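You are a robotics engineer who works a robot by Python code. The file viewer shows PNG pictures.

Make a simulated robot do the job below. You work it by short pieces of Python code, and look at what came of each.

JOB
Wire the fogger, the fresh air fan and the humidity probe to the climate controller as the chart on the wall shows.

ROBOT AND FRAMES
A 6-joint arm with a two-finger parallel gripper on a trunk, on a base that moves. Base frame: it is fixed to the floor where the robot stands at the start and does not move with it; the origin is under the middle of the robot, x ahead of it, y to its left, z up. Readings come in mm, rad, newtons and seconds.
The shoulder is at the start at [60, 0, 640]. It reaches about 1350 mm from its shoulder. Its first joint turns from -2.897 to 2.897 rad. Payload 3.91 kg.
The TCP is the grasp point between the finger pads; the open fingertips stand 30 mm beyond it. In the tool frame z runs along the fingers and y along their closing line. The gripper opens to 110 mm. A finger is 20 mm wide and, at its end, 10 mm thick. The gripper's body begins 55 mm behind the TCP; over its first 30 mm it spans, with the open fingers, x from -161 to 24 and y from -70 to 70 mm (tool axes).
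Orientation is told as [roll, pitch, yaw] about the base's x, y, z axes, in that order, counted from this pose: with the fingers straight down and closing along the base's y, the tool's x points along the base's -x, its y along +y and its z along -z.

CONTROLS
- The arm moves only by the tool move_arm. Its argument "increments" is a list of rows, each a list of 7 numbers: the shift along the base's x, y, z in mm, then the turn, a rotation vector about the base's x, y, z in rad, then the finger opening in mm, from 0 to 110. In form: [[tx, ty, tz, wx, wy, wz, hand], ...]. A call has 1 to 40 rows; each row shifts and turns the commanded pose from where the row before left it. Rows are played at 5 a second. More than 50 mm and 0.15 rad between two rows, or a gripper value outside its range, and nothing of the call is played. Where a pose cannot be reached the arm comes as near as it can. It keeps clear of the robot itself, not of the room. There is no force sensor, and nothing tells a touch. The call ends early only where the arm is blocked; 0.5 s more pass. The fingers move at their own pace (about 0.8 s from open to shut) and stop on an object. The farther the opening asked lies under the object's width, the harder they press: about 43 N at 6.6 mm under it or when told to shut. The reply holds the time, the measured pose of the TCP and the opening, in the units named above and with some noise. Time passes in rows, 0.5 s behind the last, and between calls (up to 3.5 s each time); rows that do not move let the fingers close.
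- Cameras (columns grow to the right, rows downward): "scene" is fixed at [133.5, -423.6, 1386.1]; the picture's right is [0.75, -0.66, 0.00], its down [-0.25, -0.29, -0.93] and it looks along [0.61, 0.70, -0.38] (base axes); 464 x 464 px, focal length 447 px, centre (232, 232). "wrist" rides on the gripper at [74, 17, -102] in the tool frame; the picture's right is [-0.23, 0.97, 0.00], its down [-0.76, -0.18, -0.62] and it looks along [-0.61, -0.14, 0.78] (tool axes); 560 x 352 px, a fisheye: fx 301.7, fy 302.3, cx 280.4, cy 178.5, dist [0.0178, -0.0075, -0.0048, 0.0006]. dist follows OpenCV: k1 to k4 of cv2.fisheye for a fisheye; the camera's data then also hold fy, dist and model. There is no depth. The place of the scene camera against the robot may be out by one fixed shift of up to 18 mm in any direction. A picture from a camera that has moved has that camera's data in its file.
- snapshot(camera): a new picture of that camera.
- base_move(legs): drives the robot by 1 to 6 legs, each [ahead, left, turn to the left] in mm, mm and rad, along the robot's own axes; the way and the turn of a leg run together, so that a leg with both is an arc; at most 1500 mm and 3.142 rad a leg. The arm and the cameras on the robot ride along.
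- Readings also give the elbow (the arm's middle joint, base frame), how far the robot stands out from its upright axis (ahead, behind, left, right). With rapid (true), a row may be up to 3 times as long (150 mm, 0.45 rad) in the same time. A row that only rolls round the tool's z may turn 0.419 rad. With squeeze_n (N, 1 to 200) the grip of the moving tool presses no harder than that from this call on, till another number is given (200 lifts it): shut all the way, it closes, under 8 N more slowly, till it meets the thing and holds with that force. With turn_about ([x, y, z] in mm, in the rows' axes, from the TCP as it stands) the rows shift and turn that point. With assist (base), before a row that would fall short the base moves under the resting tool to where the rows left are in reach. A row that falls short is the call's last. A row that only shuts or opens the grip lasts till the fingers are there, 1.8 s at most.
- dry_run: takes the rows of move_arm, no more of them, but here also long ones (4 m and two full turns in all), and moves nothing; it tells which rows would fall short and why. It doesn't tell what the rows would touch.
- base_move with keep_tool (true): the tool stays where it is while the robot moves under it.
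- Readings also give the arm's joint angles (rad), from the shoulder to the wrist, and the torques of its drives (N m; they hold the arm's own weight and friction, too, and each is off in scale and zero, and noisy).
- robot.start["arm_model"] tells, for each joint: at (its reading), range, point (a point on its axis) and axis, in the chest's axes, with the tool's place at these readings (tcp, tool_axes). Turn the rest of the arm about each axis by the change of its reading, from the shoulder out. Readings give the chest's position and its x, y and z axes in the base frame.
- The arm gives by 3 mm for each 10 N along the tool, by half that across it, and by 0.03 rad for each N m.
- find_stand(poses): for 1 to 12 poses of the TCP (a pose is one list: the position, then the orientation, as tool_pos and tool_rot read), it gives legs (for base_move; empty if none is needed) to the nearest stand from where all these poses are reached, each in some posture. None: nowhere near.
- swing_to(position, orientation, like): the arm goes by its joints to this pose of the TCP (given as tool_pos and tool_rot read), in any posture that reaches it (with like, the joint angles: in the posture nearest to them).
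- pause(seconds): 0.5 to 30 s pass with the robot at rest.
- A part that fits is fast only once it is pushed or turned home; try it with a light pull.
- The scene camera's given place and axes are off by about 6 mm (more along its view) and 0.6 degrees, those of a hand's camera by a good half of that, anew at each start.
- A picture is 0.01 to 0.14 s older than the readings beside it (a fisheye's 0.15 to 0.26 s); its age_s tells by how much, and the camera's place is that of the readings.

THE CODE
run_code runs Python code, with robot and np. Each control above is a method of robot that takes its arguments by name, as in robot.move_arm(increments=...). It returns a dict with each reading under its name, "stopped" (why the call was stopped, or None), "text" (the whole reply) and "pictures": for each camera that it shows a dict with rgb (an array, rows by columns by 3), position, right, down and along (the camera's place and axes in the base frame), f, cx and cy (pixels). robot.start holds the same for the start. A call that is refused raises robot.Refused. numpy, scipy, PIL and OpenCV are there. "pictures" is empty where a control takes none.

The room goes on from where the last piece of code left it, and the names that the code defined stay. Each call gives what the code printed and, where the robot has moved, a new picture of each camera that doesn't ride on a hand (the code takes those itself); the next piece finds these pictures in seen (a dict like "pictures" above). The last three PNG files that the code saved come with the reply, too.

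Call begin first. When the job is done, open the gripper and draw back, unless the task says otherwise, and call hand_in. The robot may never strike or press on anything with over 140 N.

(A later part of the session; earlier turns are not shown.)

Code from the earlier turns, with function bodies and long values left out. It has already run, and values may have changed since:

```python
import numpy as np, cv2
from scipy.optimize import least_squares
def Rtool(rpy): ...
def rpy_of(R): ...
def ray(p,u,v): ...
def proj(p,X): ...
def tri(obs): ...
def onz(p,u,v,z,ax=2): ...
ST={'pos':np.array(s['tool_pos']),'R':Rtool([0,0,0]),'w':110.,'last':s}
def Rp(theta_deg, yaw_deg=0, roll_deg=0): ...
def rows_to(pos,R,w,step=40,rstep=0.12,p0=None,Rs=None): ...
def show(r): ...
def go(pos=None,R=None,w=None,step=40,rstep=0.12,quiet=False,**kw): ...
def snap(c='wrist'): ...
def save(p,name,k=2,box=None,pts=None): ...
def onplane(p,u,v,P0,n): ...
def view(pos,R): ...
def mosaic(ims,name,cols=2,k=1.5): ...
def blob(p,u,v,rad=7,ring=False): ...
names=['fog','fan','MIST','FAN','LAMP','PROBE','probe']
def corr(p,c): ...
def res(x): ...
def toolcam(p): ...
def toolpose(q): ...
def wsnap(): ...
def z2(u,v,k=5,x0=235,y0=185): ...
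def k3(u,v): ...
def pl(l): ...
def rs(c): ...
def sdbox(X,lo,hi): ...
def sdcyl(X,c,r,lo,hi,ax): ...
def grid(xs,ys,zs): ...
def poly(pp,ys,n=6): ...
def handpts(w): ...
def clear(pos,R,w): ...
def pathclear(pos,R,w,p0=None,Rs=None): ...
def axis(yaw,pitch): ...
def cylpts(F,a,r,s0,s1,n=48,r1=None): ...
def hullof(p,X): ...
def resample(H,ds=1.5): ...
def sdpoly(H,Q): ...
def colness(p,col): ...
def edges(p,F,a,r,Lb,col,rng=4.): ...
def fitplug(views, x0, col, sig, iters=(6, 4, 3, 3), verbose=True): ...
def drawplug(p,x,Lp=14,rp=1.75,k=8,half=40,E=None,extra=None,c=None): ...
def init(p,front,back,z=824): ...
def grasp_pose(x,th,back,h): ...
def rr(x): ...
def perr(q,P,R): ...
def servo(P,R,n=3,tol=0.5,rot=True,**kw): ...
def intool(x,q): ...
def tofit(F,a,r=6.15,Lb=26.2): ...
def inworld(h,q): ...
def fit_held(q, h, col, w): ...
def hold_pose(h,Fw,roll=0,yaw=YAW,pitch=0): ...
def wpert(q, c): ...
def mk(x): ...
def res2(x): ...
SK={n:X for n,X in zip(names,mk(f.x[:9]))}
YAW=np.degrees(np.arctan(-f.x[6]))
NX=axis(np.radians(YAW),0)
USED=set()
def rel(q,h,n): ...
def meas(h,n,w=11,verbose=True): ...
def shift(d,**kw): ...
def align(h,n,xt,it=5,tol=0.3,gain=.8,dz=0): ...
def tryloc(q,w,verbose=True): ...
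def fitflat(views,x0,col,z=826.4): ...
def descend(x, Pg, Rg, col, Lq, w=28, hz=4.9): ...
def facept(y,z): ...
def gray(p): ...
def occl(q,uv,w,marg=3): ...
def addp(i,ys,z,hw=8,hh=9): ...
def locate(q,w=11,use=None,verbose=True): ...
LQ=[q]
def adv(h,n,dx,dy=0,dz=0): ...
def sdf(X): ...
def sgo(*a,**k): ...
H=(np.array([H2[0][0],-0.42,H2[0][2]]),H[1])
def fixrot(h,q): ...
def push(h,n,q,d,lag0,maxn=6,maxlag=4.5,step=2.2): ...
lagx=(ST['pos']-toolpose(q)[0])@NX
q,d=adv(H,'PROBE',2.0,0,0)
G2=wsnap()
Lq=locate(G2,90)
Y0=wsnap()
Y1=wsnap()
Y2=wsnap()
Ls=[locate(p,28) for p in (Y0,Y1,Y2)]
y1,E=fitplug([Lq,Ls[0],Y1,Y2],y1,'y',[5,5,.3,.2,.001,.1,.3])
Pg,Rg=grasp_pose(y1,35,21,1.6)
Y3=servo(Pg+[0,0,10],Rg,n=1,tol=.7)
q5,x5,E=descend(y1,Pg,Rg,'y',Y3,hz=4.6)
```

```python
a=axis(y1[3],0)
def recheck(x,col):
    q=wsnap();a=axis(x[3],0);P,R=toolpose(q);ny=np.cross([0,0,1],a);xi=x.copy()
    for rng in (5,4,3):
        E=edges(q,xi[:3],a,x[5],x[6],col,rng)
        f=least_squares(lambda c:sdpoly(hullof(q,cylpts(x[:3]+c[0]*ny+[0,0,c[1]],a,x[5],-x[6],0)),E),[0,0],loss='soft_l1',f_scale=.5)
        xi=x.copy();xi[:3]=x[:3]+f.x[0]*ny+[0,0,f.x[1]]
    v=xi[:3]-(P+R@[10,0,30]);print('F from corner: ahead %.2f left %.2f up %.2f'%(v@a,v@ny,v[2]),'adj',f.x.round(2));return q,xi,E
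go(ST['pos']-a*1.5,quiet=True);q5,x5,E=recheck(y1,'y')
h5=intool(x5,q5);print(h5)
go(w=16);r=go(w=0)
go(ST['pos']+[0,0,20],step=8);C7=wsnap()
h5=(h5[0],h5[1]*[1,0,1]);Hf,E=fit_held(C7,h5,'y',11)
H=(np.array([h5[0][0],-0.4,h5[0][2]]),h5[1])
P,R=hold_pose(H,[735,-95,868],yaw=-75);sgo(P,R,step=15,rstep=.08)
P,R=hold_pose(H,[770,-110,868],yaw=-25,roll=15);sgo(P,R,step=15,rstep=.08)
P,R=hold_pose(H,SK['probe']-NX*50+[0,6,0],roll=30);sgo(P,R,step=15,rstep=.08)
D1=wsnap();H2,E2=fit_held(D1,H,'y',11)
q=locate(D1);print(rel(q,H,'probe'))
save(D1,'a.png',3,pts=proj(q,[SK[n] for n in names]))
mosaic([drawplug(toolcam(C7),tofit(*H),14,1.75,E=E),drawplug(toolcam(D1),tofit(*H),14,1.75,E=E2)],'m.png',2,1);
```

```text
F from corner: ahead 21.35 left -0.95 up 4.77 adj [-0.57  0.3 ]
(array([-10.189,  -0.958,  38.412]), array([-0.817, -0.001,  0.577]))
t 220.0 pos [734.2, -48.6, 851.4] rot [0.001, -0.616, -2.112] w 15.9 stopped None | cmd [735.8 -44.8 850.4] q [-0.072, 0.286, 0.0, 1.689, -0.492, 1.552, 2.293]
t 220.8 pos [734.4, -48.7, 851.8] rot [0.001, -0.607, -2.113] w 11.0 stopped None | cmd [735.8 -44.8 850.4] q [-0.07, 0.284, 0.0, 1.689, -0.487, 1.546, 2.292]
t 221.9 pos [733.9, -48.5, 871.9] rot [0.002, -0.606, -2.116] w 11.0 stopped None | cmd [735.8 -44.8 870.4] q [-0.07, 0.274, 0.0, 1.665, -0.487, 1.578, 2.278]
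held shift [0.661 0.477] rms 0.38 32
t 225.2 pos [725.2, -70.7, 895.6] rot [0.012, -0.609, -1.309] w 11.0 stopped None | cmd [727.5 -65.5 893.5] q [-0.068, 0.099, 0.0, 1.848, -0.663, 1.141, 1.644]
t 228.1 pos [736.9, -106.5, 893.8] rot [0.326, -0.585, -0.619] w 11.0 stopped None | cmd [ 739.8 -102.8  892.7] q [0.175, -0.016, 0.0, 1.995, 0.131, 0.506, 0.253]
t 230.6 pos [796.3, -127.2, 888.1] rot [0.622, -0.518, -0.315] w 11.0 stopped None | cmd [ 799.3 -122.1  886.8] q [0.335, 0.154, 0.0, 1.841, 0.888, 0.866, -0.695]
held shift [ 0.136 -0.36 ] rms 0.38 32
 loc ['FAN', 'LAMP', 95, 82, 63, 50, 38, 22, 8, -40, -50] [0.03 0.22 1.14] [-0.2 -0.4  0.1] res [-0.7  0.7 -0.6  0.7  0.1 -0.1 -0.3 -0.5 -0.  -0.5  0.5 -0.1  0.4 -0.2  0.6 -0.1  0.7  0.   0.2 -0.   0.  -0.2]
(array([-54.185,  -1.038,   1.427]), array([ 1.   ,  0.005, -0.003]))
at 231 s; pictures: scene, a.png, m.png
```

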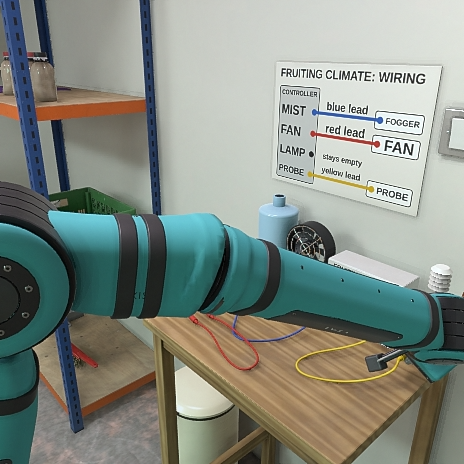

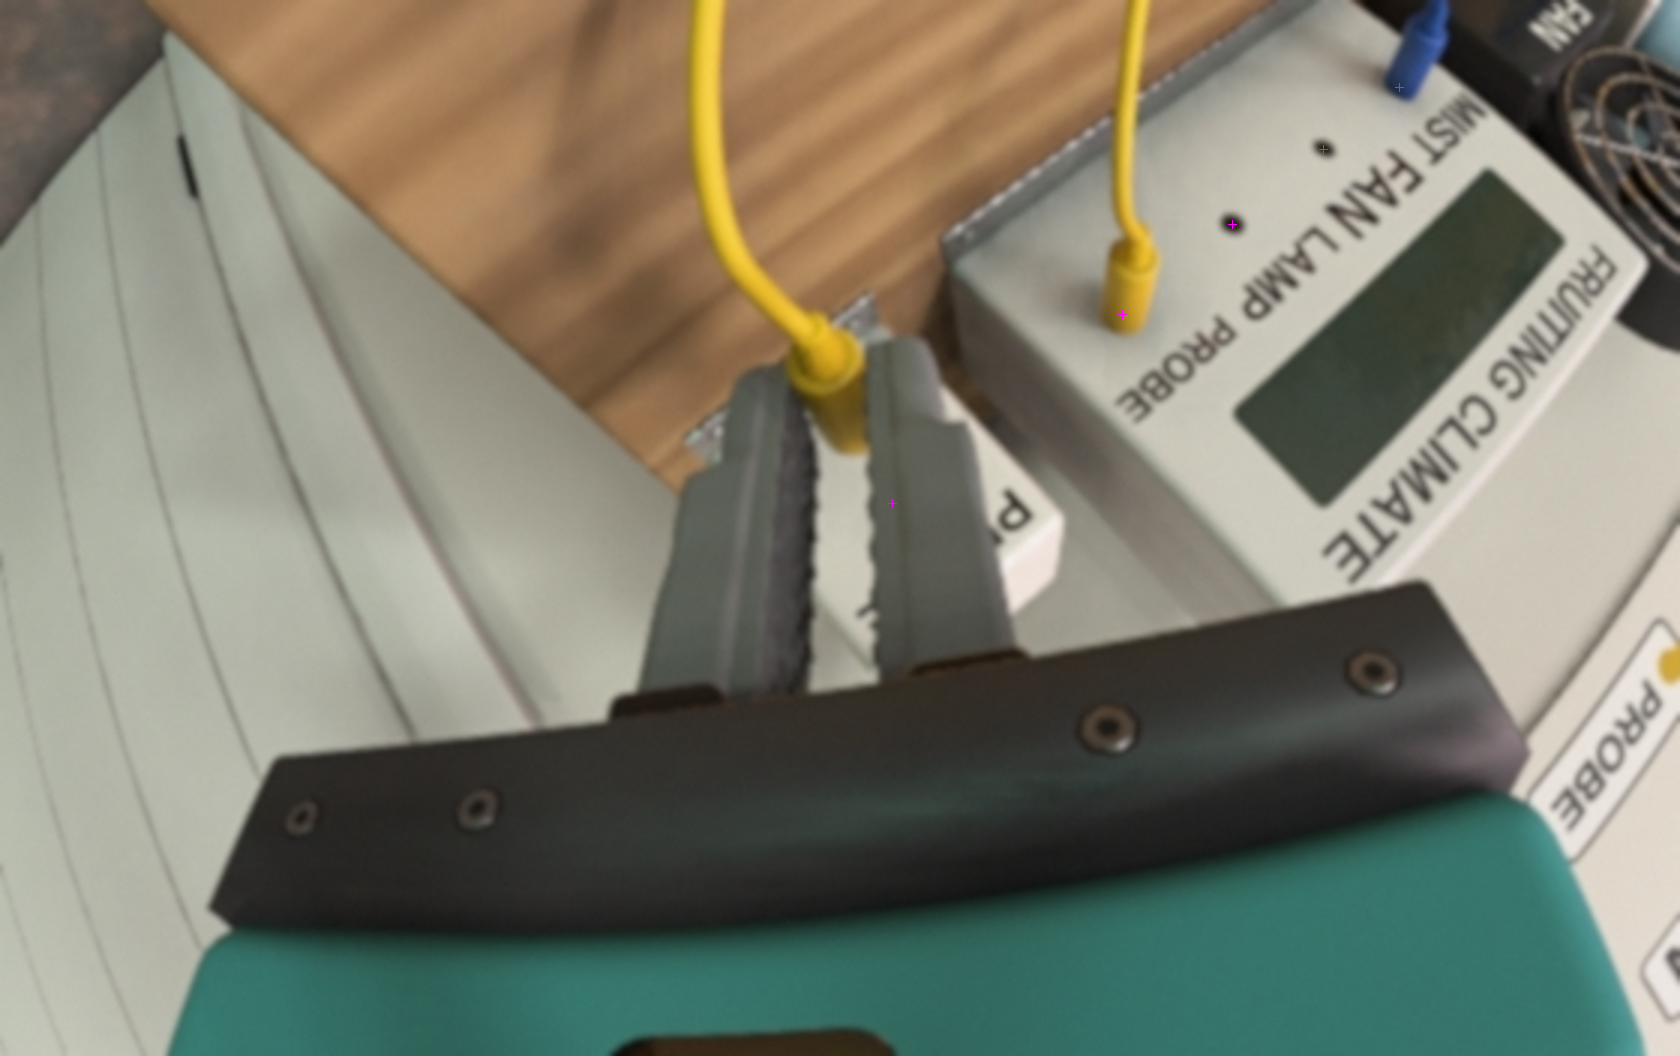

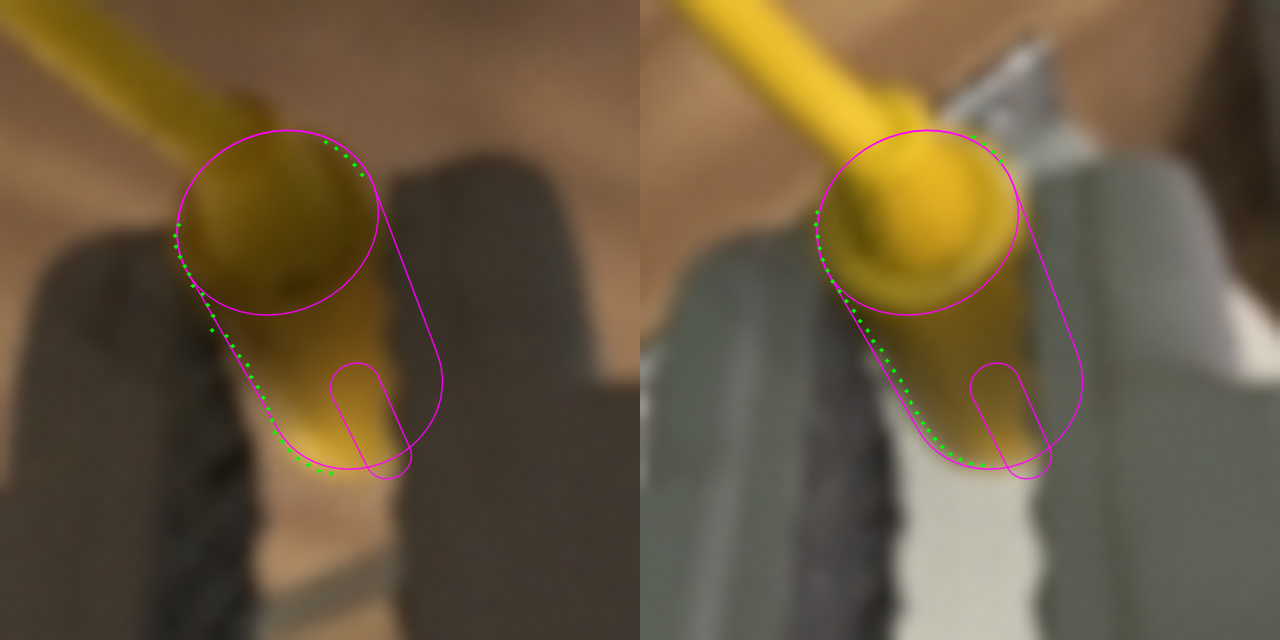

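```python
up=np.cross(H[1],[0,1,0]);up*=-np.sign(up[2])
H=(H[0]+up*.3,H[1])
fixrot(H,q)
d=rel(q,H,'probe')[0]
shift([-28-d[0],-d[1],-d[2]],step=10)
q,d=align(H,'probe',-20,it=4,tol=.35);LQ[0]=q
print(clear(*toolpose(q),11))
for i in range(3):
    q,d=adv(H,'probe',2.5,-d[1]*.6,-d[2]*.6)
lag0=(ST['pos']-toolpose(q)[0])@NX
for i in range(3):
    q,d=adv(H,'probe',2.2,0,0)
    if (ST['pos']-toolpose(q)[0])@NX-lag0>3: break
H3,E=fit_held(q,H,'y',11)
save(drawplug(q,inworld(H,q),14,1.75,E=E,half=60,extra=[hullof(q,cylpts(SK['probe'],NX,2.2,0,.1))]),'a.png',1);
```

```text
probe rel [-27.95   0.06   0.11] yaw 0.22 pitch -0.19 cmd [ 825.3 -120.1  885. ]
probe rel [-19.95   0.35   0.68] yaw 0.26 pitch -0.05 cmd [ 833.2 -120.   884.9]
probe rel [-19.88   0.21   0.14] yaw 0.25 pitch -0.05 cmd [ 833.2 -120.2  884.4]
{'finger': (24.0, 'prb'), 'body': (54.8, 'shield'), 'brown': (25.8, 'shield'), 'cam': (94.3, 'table'), 'wrist': (104.7, 'shield')}
probe rel [-16.99  -0.36  -0.52] lag [ 3.5  7.5 -1.7] yaw 0.33 pitch -0.15 tq [-0.31, -50.93, -0.46, -27.54, 0.8, -0.04, -0.08] w 11.0 (25.9, 'shield')
probe rel [-14.58   0.23  -0.57] lag [ 3.6  7.  -1.4] yaw 0.28 pitch -0.17 tq [0.22, -51.37, -0.64, -27.9, 0.81, -0.21, -0.06] w 11.0 (26.2, 'shield')
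probe rel [-11.32   0.26   0.3 ] lag [ 2.8  6.9 -1.9] yaw 0.32 pitch -0.21 tq [0.07, -51.74, -0.08, -27.99, 0.85, -0.2, -0.08] w 11.0 (26.1, 'shield')
probe rel [-9.62  0.22 -0.03] lag [ 3.3  6.9 -1.6] yaw 0.24 pitch -0.29 tq [0.03, -53.29, -0.5, -29.56, 1.31, -0.13, -0.02] w 11.0 (26.4, 'shield')
probe rel [-8.68 -0.03  0.11] lag [ 4.5  7.3 -1.8] yaw 0.46 pitch -0.39 tq [-0.09, -52.35, -0.31, -31.43, 1.46, -0.8, -0.03] w 11.0 (26.6, 'shield')
probe rel [-6.37  0.14  0.02] lag [ 4.4  7.  -1.7] yaw 0.32 pitch -0.41 tq [-0.11, -53.24, -0.01, -30.88, 1.32, -0.52, -0.09] w 11.0 (27.2, 'shield')
held shift [ 0.183 -0.294] rms 0.37 32
at 242 s; pictures: scene, a.png
```

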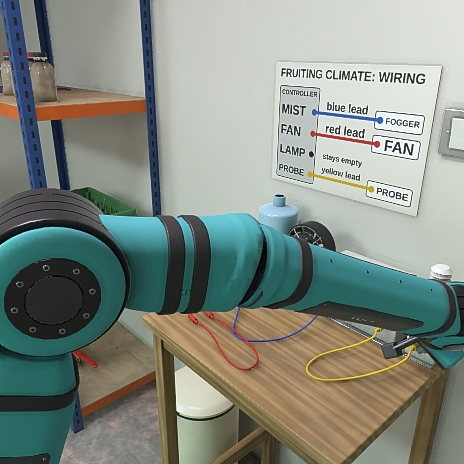

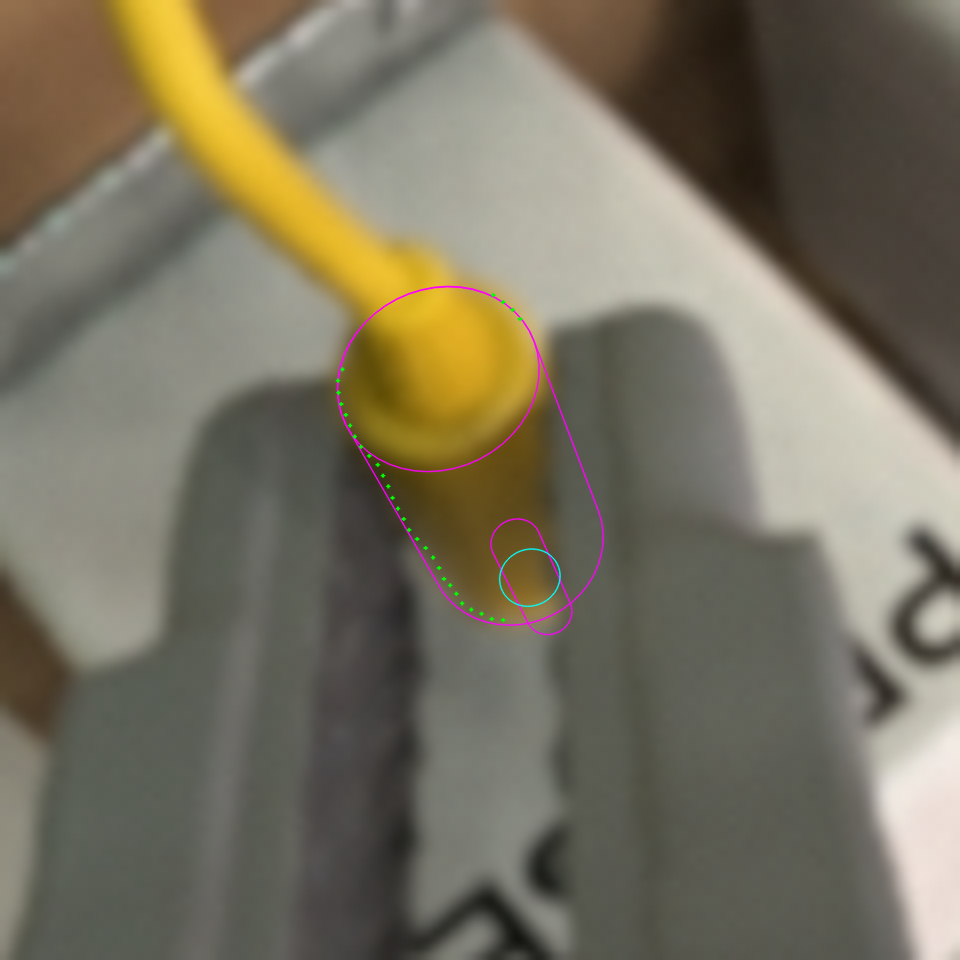

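```python
def home(h,n,d,lag0):
    still=0
    for i in range(9):
        d0=d[0];q,d=adv(h,n,1.8,0,0);lag=(ST['pos']-toolpose(q)[0])@NX-lag0
        if d[0]>-2 and d[0]-d0<.35 and lag>4: break
        if lag>7: print('high force');return q,d,False
    q,d=adv(h,n,-(lag+2.2),0,0)
    q,d=adv(h,n,2.0,0,0)
    return q,d,True
q,d,ok=home(H,'probe',d,3.3)
```

```text
probe rel [-5.58 -0.13  0.19] lag [ 5.3  7.2 -2. ] yaw 0.29 pitch -0.60 tq [-0.87, -53.5, -0.28, -32.72, 1.66, -0.79, -0.08] w 11.0 (27.5, 'shield')
probe rel [-4.05  0.03  0.12] lag [ 5.7  7.  -1.9] yaw 0.19 pitch -0.50 tq [-0.89, -52.78, -0.69, -34.74, 2.2, -1.18, -0.03] w 11.0 (28.0, 'shield')
probe rel [-3.37 -0.    0.11] lag [ 6.7  7.2 -1.9] yaw 0.33 pitch -0.57 tq [-0.63, -52.7, 0.04, -35.32, 2.31, -1.62, 0.0] w 11.0 (28.2, 'shield')
probe rel [-0.14 -0.07  0.01] lag [ 5.4  7.  -1.7] yaw 0.02 pitch -0.37 tq [-0.44, -55.8, -0.04, -34.04, 1.98, -1.0, -0.21] w 11.0 (28.6, 'shield')
probe rel [1.02 0.15 0.04] lag [ 5.9  7.  -1.9] yaw 0.32 pitch -0.65 tq [-1.53, -52.84, -0.17, -37.53, 2.57, -1.64, 0.0] w 11.0 (29.6, 'shield')
probe rel [0.99 0.14 0.  ] lag [ 7.7  7.  -1.9] yaw 0.40 pitch -0.81 tq [-1.84, -52.01, 0.18, -38.92, 2.96, -2.04, -0.1] w 11.0 (29.4, 'shield')
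probe rel [ 0.86  0.14 -0.03] lag [ 1.7  6.8 -1.4] yaw -0.05 pitch 0.19 tq [1.04, -57.24, -0.44, -26.72, 0.15, 0.18, 0.0] w 11.0 (27.3, 'shield')
probe rel [ 0.54 -0.02  0.06] lag [ 4.   7.  -1.5] yaw -0.06 pitch 0.03 tq [1.08, -55.43, -0.23, -28.63, 0.48, 0.01, -0.03] w 11.0 (29.5, 'shield')
at 250 s; pictures: scene
```

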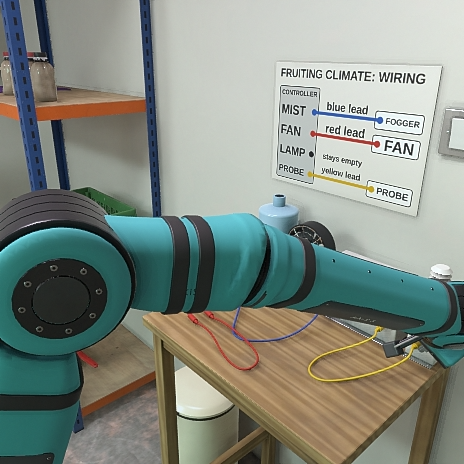

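```python
q,d=adv(H,'probe',4,0,0)
q,d=adv(H,'probe',-4,0,0)
go(w=28);go()
go(ST['pos']-ST['R'][:,2]*20,step=8)
USED.add('probe')
sgo(ST['pos']+[-30,0,20],step=12,mf=0)
sgo([770,-50,925],Rp(35,-35),w=100);G2=wsnap()
Lq=locate(G2,100)
save(G2,'a.png',3);mosaic([drawplug(Lq,tofit(SK[n],NX),0.1,1.75) for n in ('probe','PROBE')],'m.png',2,1);
```

```text
probe rel [ 0.75 -0.04  0.04] lag [ 7.5  7.2 -1.8] yaw 0.27 pitch -0.42 tq [-0.59, -53.36, -1.14, -34.45, 1.9, -1.3, -0.13] w 11.0 (30.0, 'shield')
probe rel [ 0.48 -0.21  0.21] lag [ 3.9  7.3 -1.8] yaw 0.18 pitch -0.15 tq [1.33, -55.13, -1.12, -32.08, 1.24, -0.88, -0.09] w 11.0 (28.1, 'shield')
t 253.1 pos [851.4, -125.6, 886.9] rot [0.622, -0.52, -0.321] w 27.9 stopped None | cmd [ 853.6 -119.8  885. ] q [0.305, 0.232, 0.0, 1.74, 0.871, 0.853, -0.646]
t 253.4 pos [851.4, -125.3, 886.8] rot [0.622, -0.52, -0.321] w 27.9 stopped None | cmd [ 853.6 -119.8  885. ] q [0.305, 0.232, 0.0, 1.74, 0.869, 0.852, -0.646]
t 254.4 pos [839.1, -133.7, 900.1] rot [0.623, -0.52, -0.323] w 27.9 stopped None | cmd [ 842.1 -128.2  899.1] q [0.321, 0.211, 0.0, 1.742, 0.86, 0.874, -0.637]
t 255.7 pos [808.1, -131.7, 919.2] rot [0.623, -0.52, -0.323] w 27.9 stopped None | cmd [ 812.1 -128.2  919.1] q [0.335, 0.157, 0.0, 1.777, 0.85, 0.897, -0.63]
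t 257.6 pos [767.6, -54.5, 925.8] rot [0.009, -0.604, -0.608] w 100.5 stopped None | cmd [770. -50. 925.] q [-0.017, 0.047, 0.0, 1.854, -0.482, 0.784, 0.892]
 loc ['FAN', 'LAMP', 82, 63, 50, 38, 22, 8, -96, -108, -120, -132] [ 0.24 -0.79 -0.84] [-1.6  0.1  0.2] res [-0.2  0.2 -0.1 -0.  -0.1 -0.2 -0.1 -0.3 -0.1 -0.1 -0.1 -0.1  0.1  0.1  0.   0.1  0.2 -0.3  0.1  0.2 -0.   0.6  0.2 -0.1]
at 258 s; pictures: scene, a.png, m.png
```

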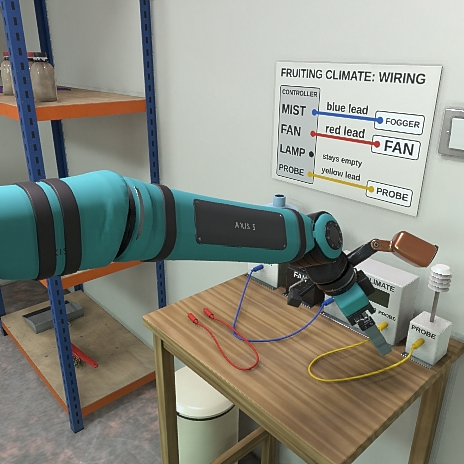

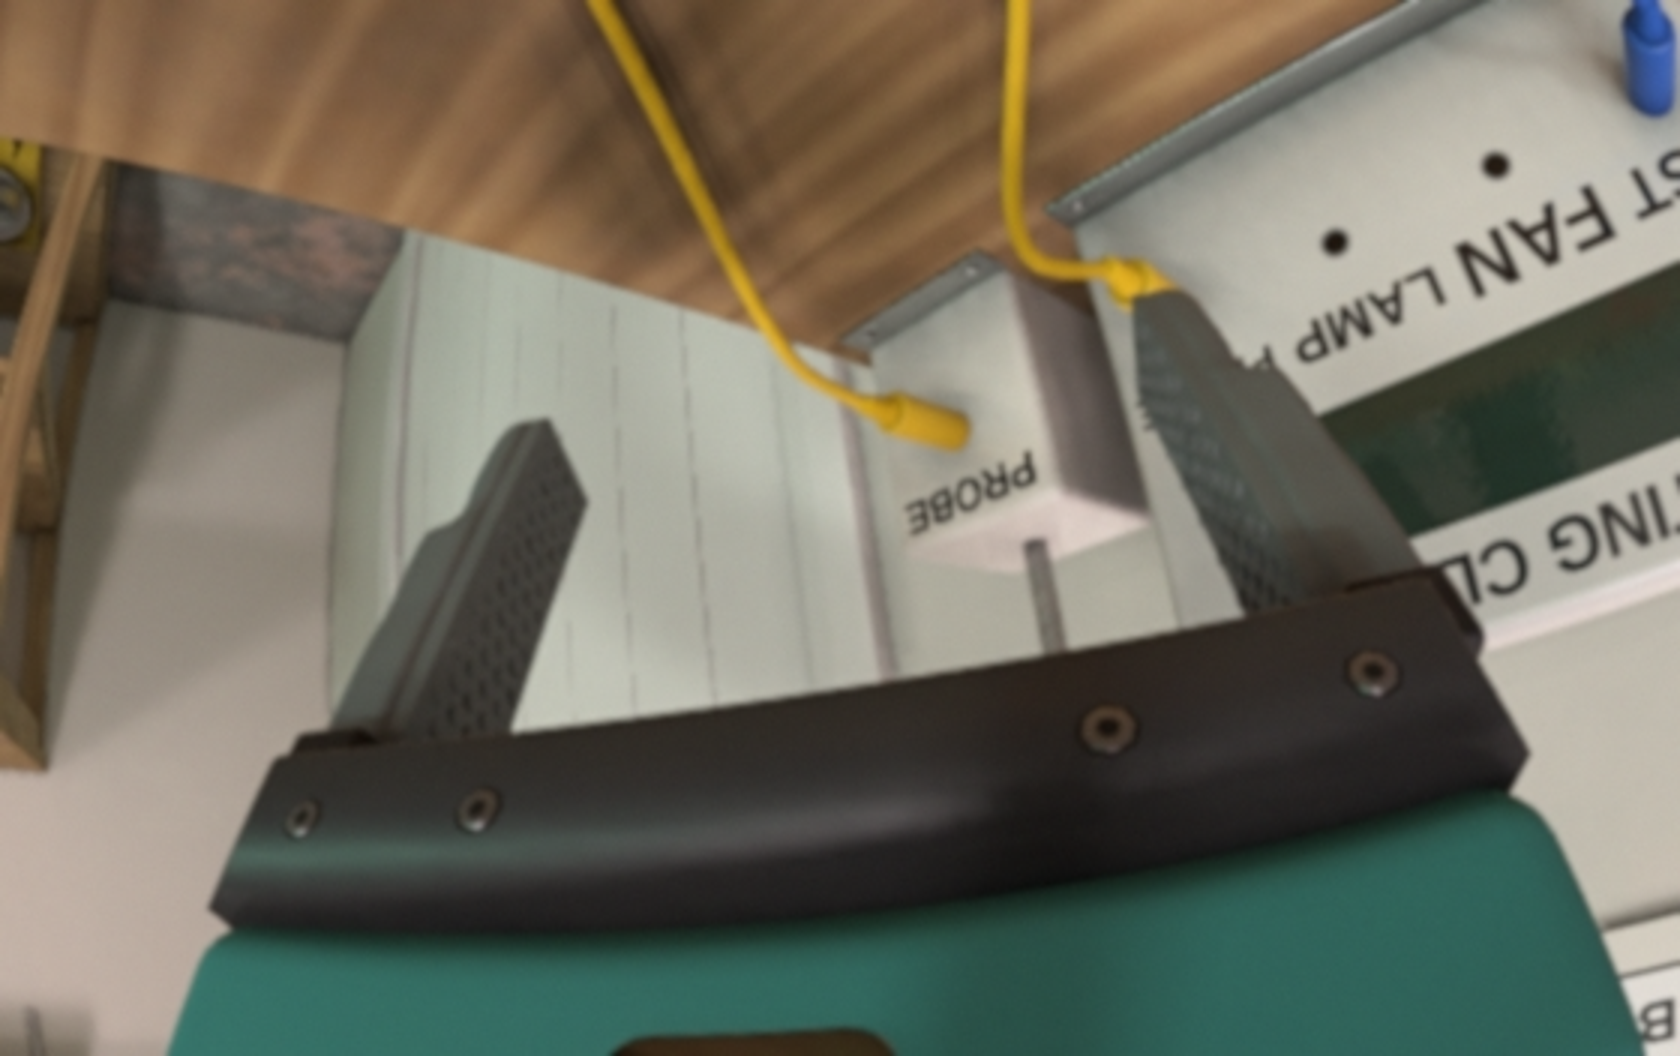

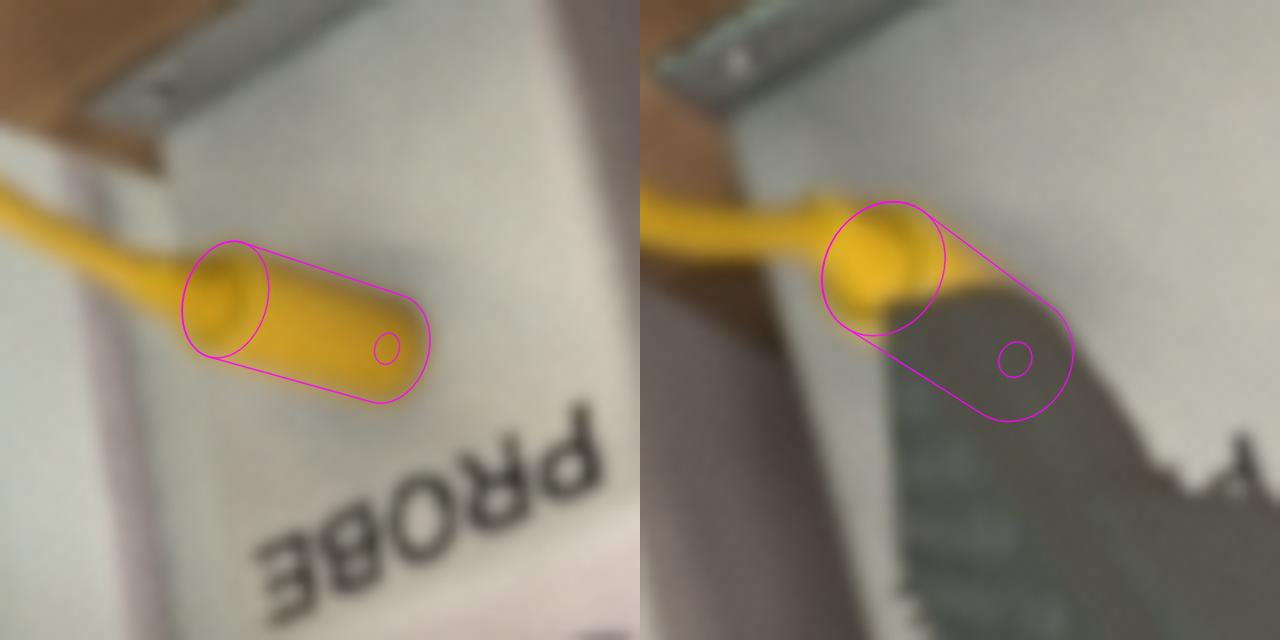

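```python
sgo([700,60,960],Rp(20,0),w=100)
sgo([620,220,930],Rp(0,0));R0v=wsnap()
sgo([620,270,900],Rp(10,40));R1v=wsnap()
save(R0v,'a.png',3);save(R1v,'b.png',3);
```

```text
t 260.3 pos [696.4, 56.0, 961.6] rot [0.004, -0.341, 0.003] w 100.5 stopped None | cmd [700.  60. 960.] q [-0.096, -0.038, 0.0, 1.834, -0.033, 1.002, 0.105]
t 261.8 pos [616.9, 214.1, 930.5] rot [0.003, 0.004, 0.001] w 100.5 stopped None | cmd [620. 220. 930.] q [-0.368, 0.01, 0.0, 1.817, 0.003, 1.314, 0.367]
t 264.2 pos [618.9, 265.1, 901.2] rot [0.007, -0.165, 0.697] w 100.5 stopped None | cmd [620. 270. 900.] q [-0.428, 0.005, 0.0, 1.883, 0.056, 1.094, -0.293]
at 265 s; pictures: scene, a.png, b.png
```

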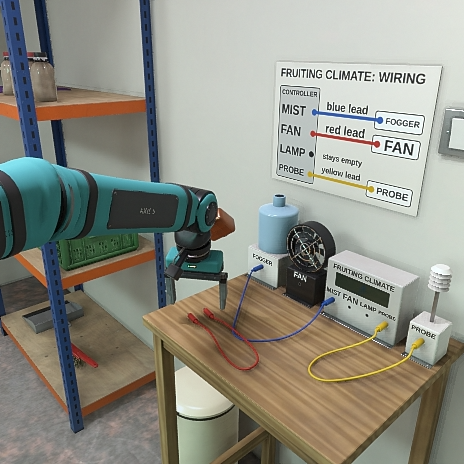

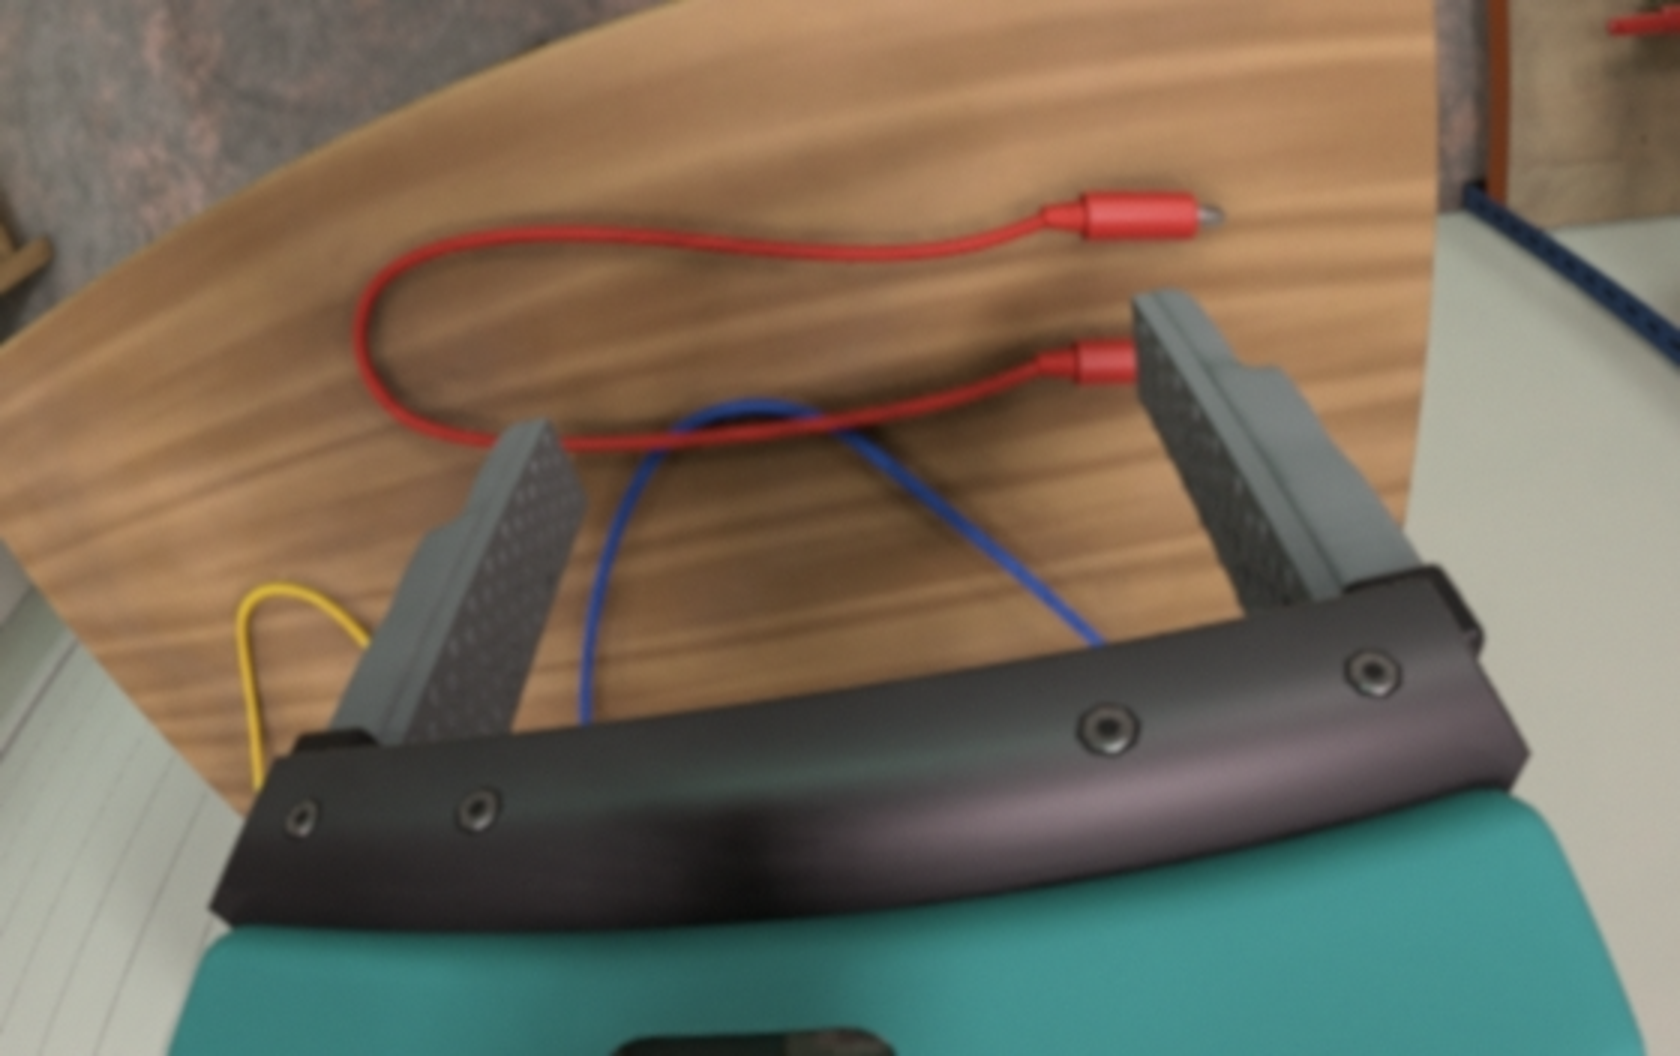

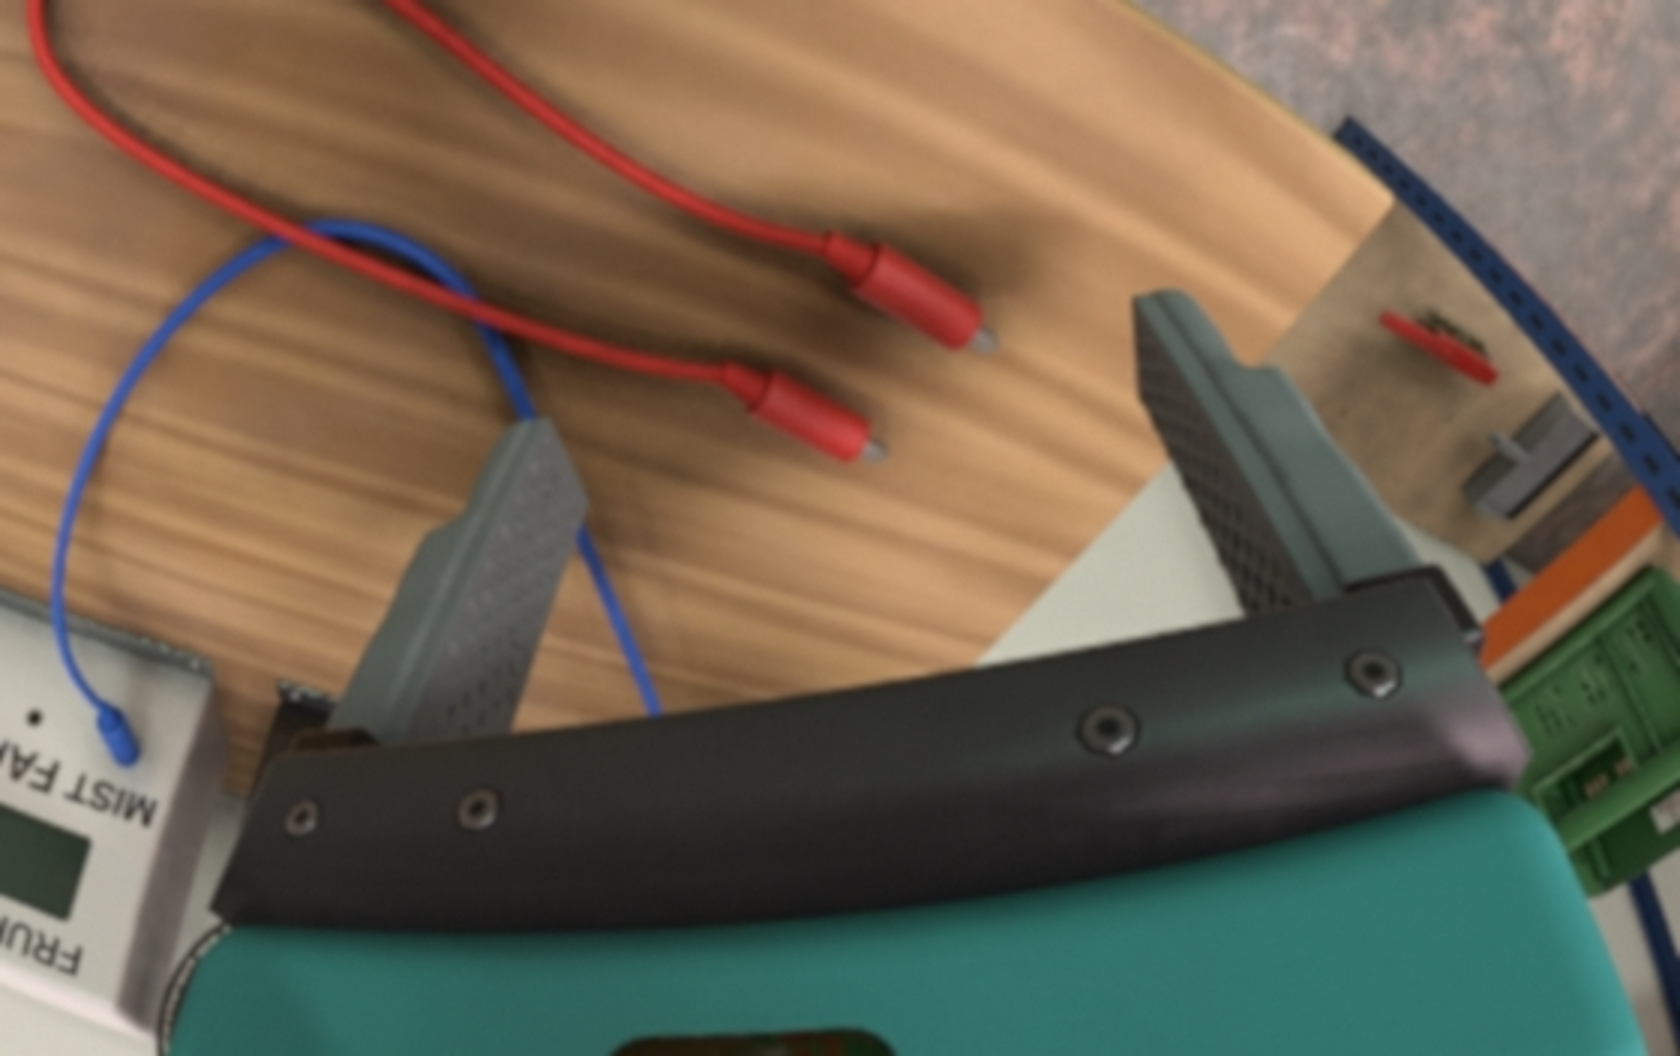

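```python
Lr1=locate(R1v,100)
r1=init(Lr1,(968,330),(866,266),827);r2=init(Lr1,(858,443),(763,393),827)
for x_ in (r1,r2): x_[5:]=[6.2,26.2]
SG=[5,5,.5,.2,.001,.1,.3]
r1,E=fitplug([R0v,Lr1],r1,'r',SG);r2,E=fitplug([Lr1],r2,'r',SG)
Pg,Rg=grasp_pose(r2,45,19.5,1.6)
sgo(Pg+[0,3,65],Rp(25,np.degrees(r2[3])),w=28);Y1=wsnap()
sgo(Pg+[2,5,28],Rg);Y2=wsnap()
Ls=[locate(p,28) for p in (Y1,Y2)]
r2,E2=fitplug([Lr1]+Ls,r2,'r',[5,5,2,.2,.001,.1,.3]);r1,E1=fitplug([R0v,Lr1]+Ls,r1,'r',[5,5,2,.2,.001,.1,.3])
save(Y2,'b.png',3)
mosaic([drawplug(p,r2,10,2.75,k=6,E=e) for p,e in zip([Lr1]+Ls,E2)]+[drawplug(p,r1,10,2.75,k=6,E=e) for p,e in zip([Lr1]+Ls,E1[1:])],'m.png',3,1);
```

```text
loc ['FAN', 63] [-0.13  0.2  -1.2 ] [0.5 0.6 0.1] res [ 0.2 -0.   0.  -0.3]
F [621.94 297.88 831.48] yaw 81.4 pitch -0.0 r 5.83 L 25.81 rms 0.32 [52, 59]
F [664.9  292.9  826.94] yaw 80.1 pitch -0.0 r 6.00 L 26.28 rms 0.13 [54]
t 266.5 pos [658.1, 259.4, 916.6] rot [0.002, -0.43, 1.404] w 28.3 stopped None | cmd [659.1 262.8 915.5] q [-0.288, 0.042, 0.0, 1.843, 0.436, 1.096, -1.286]
t 268.3 pos [658.8, 261.3, 879.2] rot [0.012, -0.778, 1.401] w 28.3 stopped None | cmd [661.1 264.8 878.5] q [-0.202, 0.049, 0.0, 1.983, 0.894, 1.002, -1.667]
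 loc [310, 300, 289] [-0.29  1.41  0.61] [ 0.1 -0.3  0.6] res [ 0.4  0.3  0.1 -0.  -0.2  0.1]
 loc [330, 310, 300, 289] [-0.53  0.79  1.72] [ 0.2 -0.5  0.5] res [ 0.5  0.2  0.3  0.3 -0.  -0.1 -0.3 -0. ]
F [663.25 292.79 829.13] yaw 80.7 pitch 0.0 r 5.84 L 26.09 rms 0.37 [54, 52, 50]
F [622.95 298.99 829.21] yaw 81.9 pitch 0.0 r 5.87 L 25.76 rms 0.46 [51, 59, 52, 51]
at 269 s; pictures: scene, b.png, m.png
```

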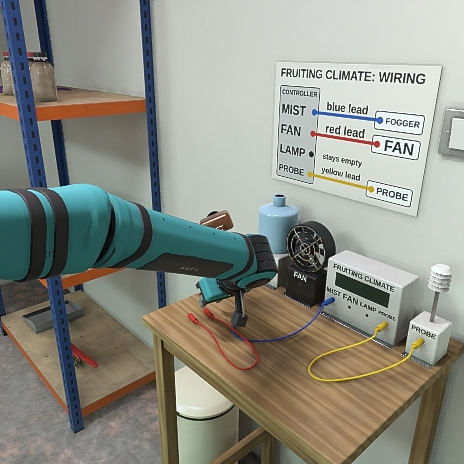

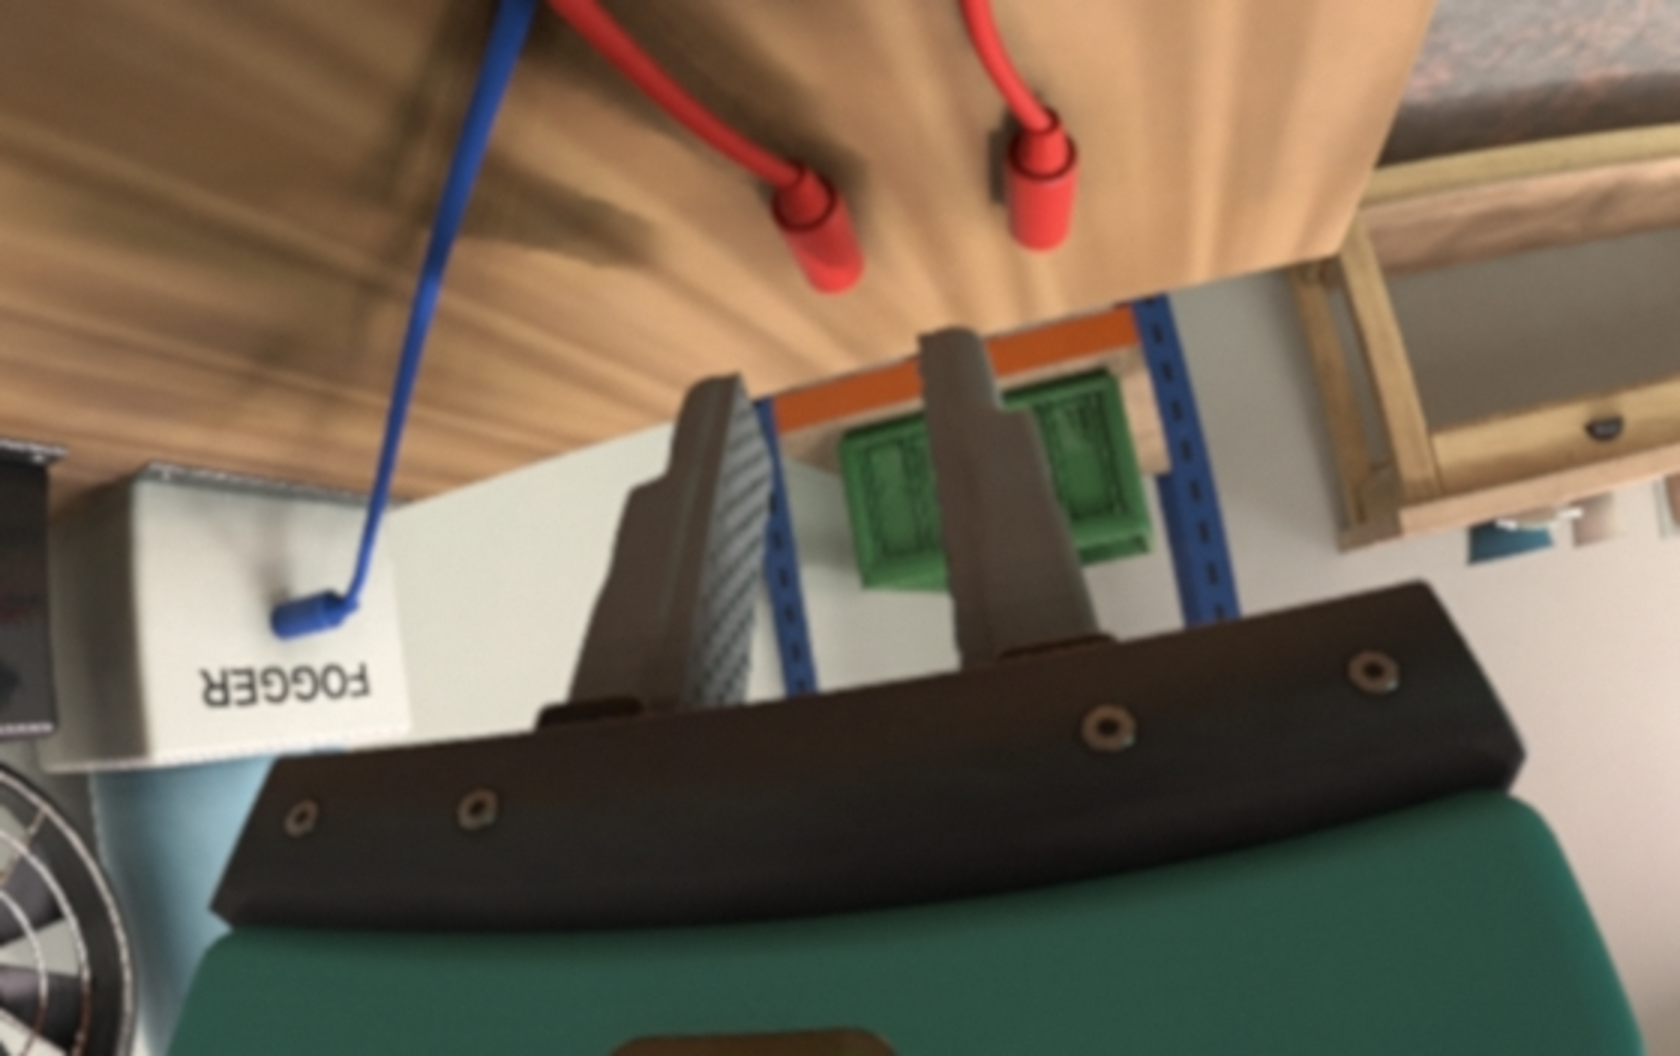

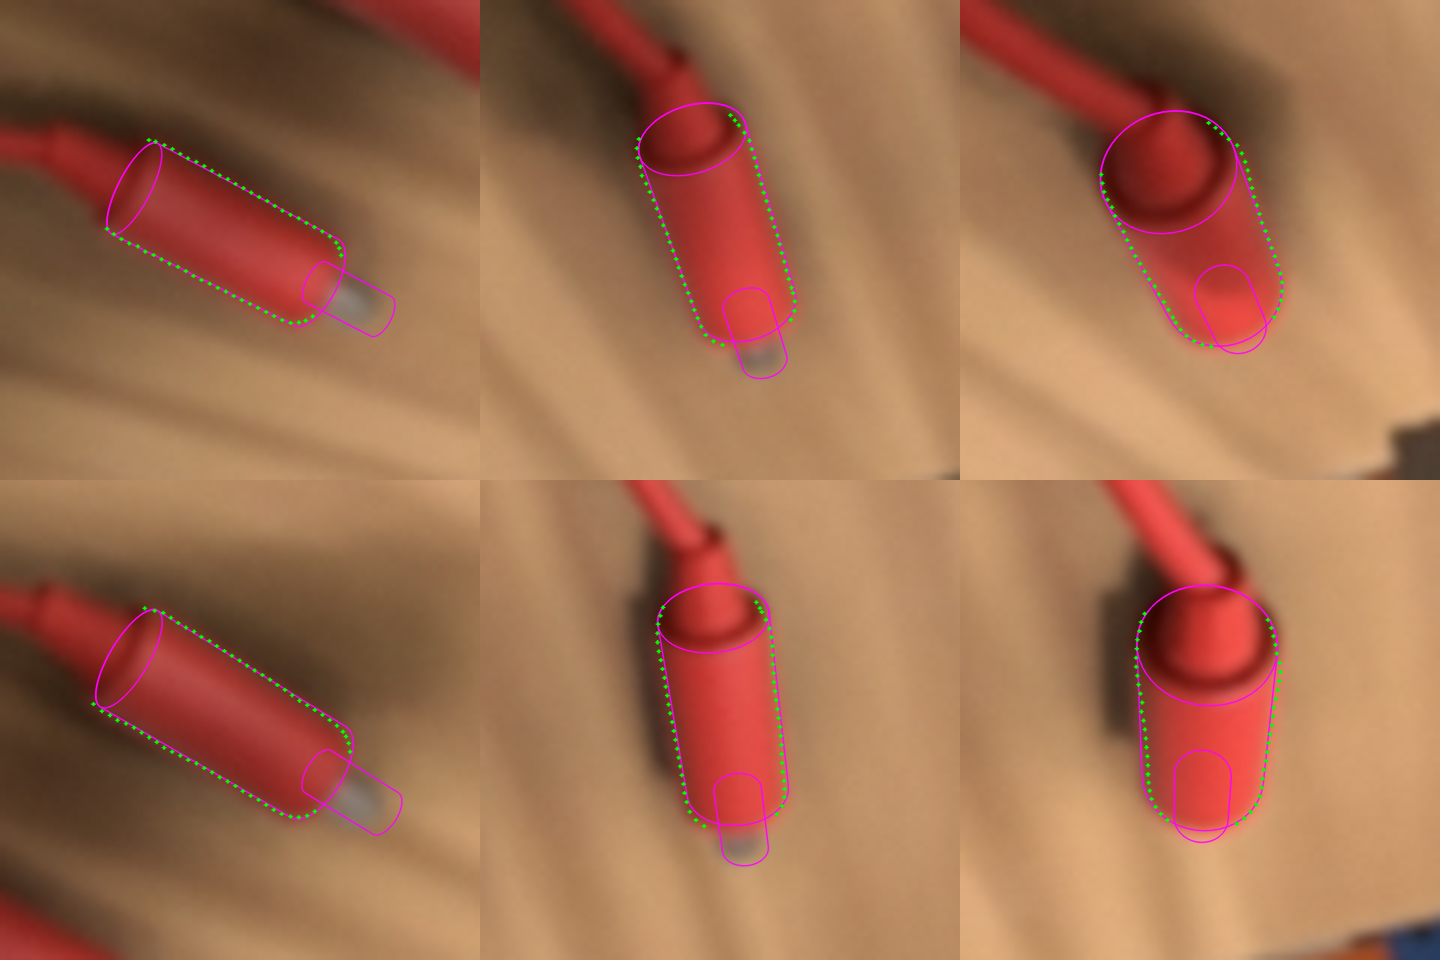

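```python
def recheck(x,col):
    q=locate(wsnap(),28,verbose=False);a=axis(x[3],0);P,R=toolpose(q);ny=np.cross([0,0,1],a);xi=x.copy()
    for rng in (6,4,3):
        E=edges(q,xi[:3],a,x[5],x[6],col,rng)
        f=least_squares(lambda c:sdpoly(hullof(q,cylpts(x[:3]+c[0]*ny+[0,0,c[1]],a,x[5],-x[6],0)),E),[0,0],loss='soft_l1',f_scale=.5)
        xi=x.copy();xi[:3]=x[:3]+f.x[0]*ny+[0,0,f.x[1]]
    v=xi[:3]-(P+R@[10,0,30]);v=np.array([v@a,v@ny,v[2]]);print('F from corner',v.round(2),'adj',f.x.round(2));return q,xi,E,v
def descend2(x,col,th,back,hz=4.7):
    a=axis(x[3],0);ny=np.cross([0,0,1],a);Rg=Rp(th,np.degrees(x[3]))
    q,xi,E,v=recheck(x,col)
    Rc=Rg@toolpose(q)[1].T@ST['R']
    for i,tz in enumerate((hz-10,hz-2,hz,hz,hz)):
        e=v-[back,-.3,tz]
        if i>=2 and abs(e[2])<.55 and abs(e[1])<1 and abs(e[0])<1.3: break
        sgo(ST['pos']+a*e[0]*.8+ny*e[1]*.8+[0,0,e[2]*(.85 if i>1 else 1)],Rc,mf=-6,step=8,quiet=True)
        q,xi,E,v=recheck(x,col)
    return q,xi,E
TZ=821
q5,x5,E=descend2(r2,'r',45,19.5)
save(drawplug(q5,x5,10,2.75,E=E,k=8,half=60),'a.png',1);
```

```text
F from corner [ 19.73   1.43 -23.83] adj [ 0.17 -0.01]
 nothing seen
F from corner [20.19 -0.12 -6.48] adj [-1.86 -0.97]
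 nothing seen
F from corner [20.12 -0.67  3.44] adj [-0.24 -1.69]
 nothing seen
F from corner [19.76  0.05  4.59] adj [-0.15 -1.31]
at 273 s; pictures: scene, a.png
```

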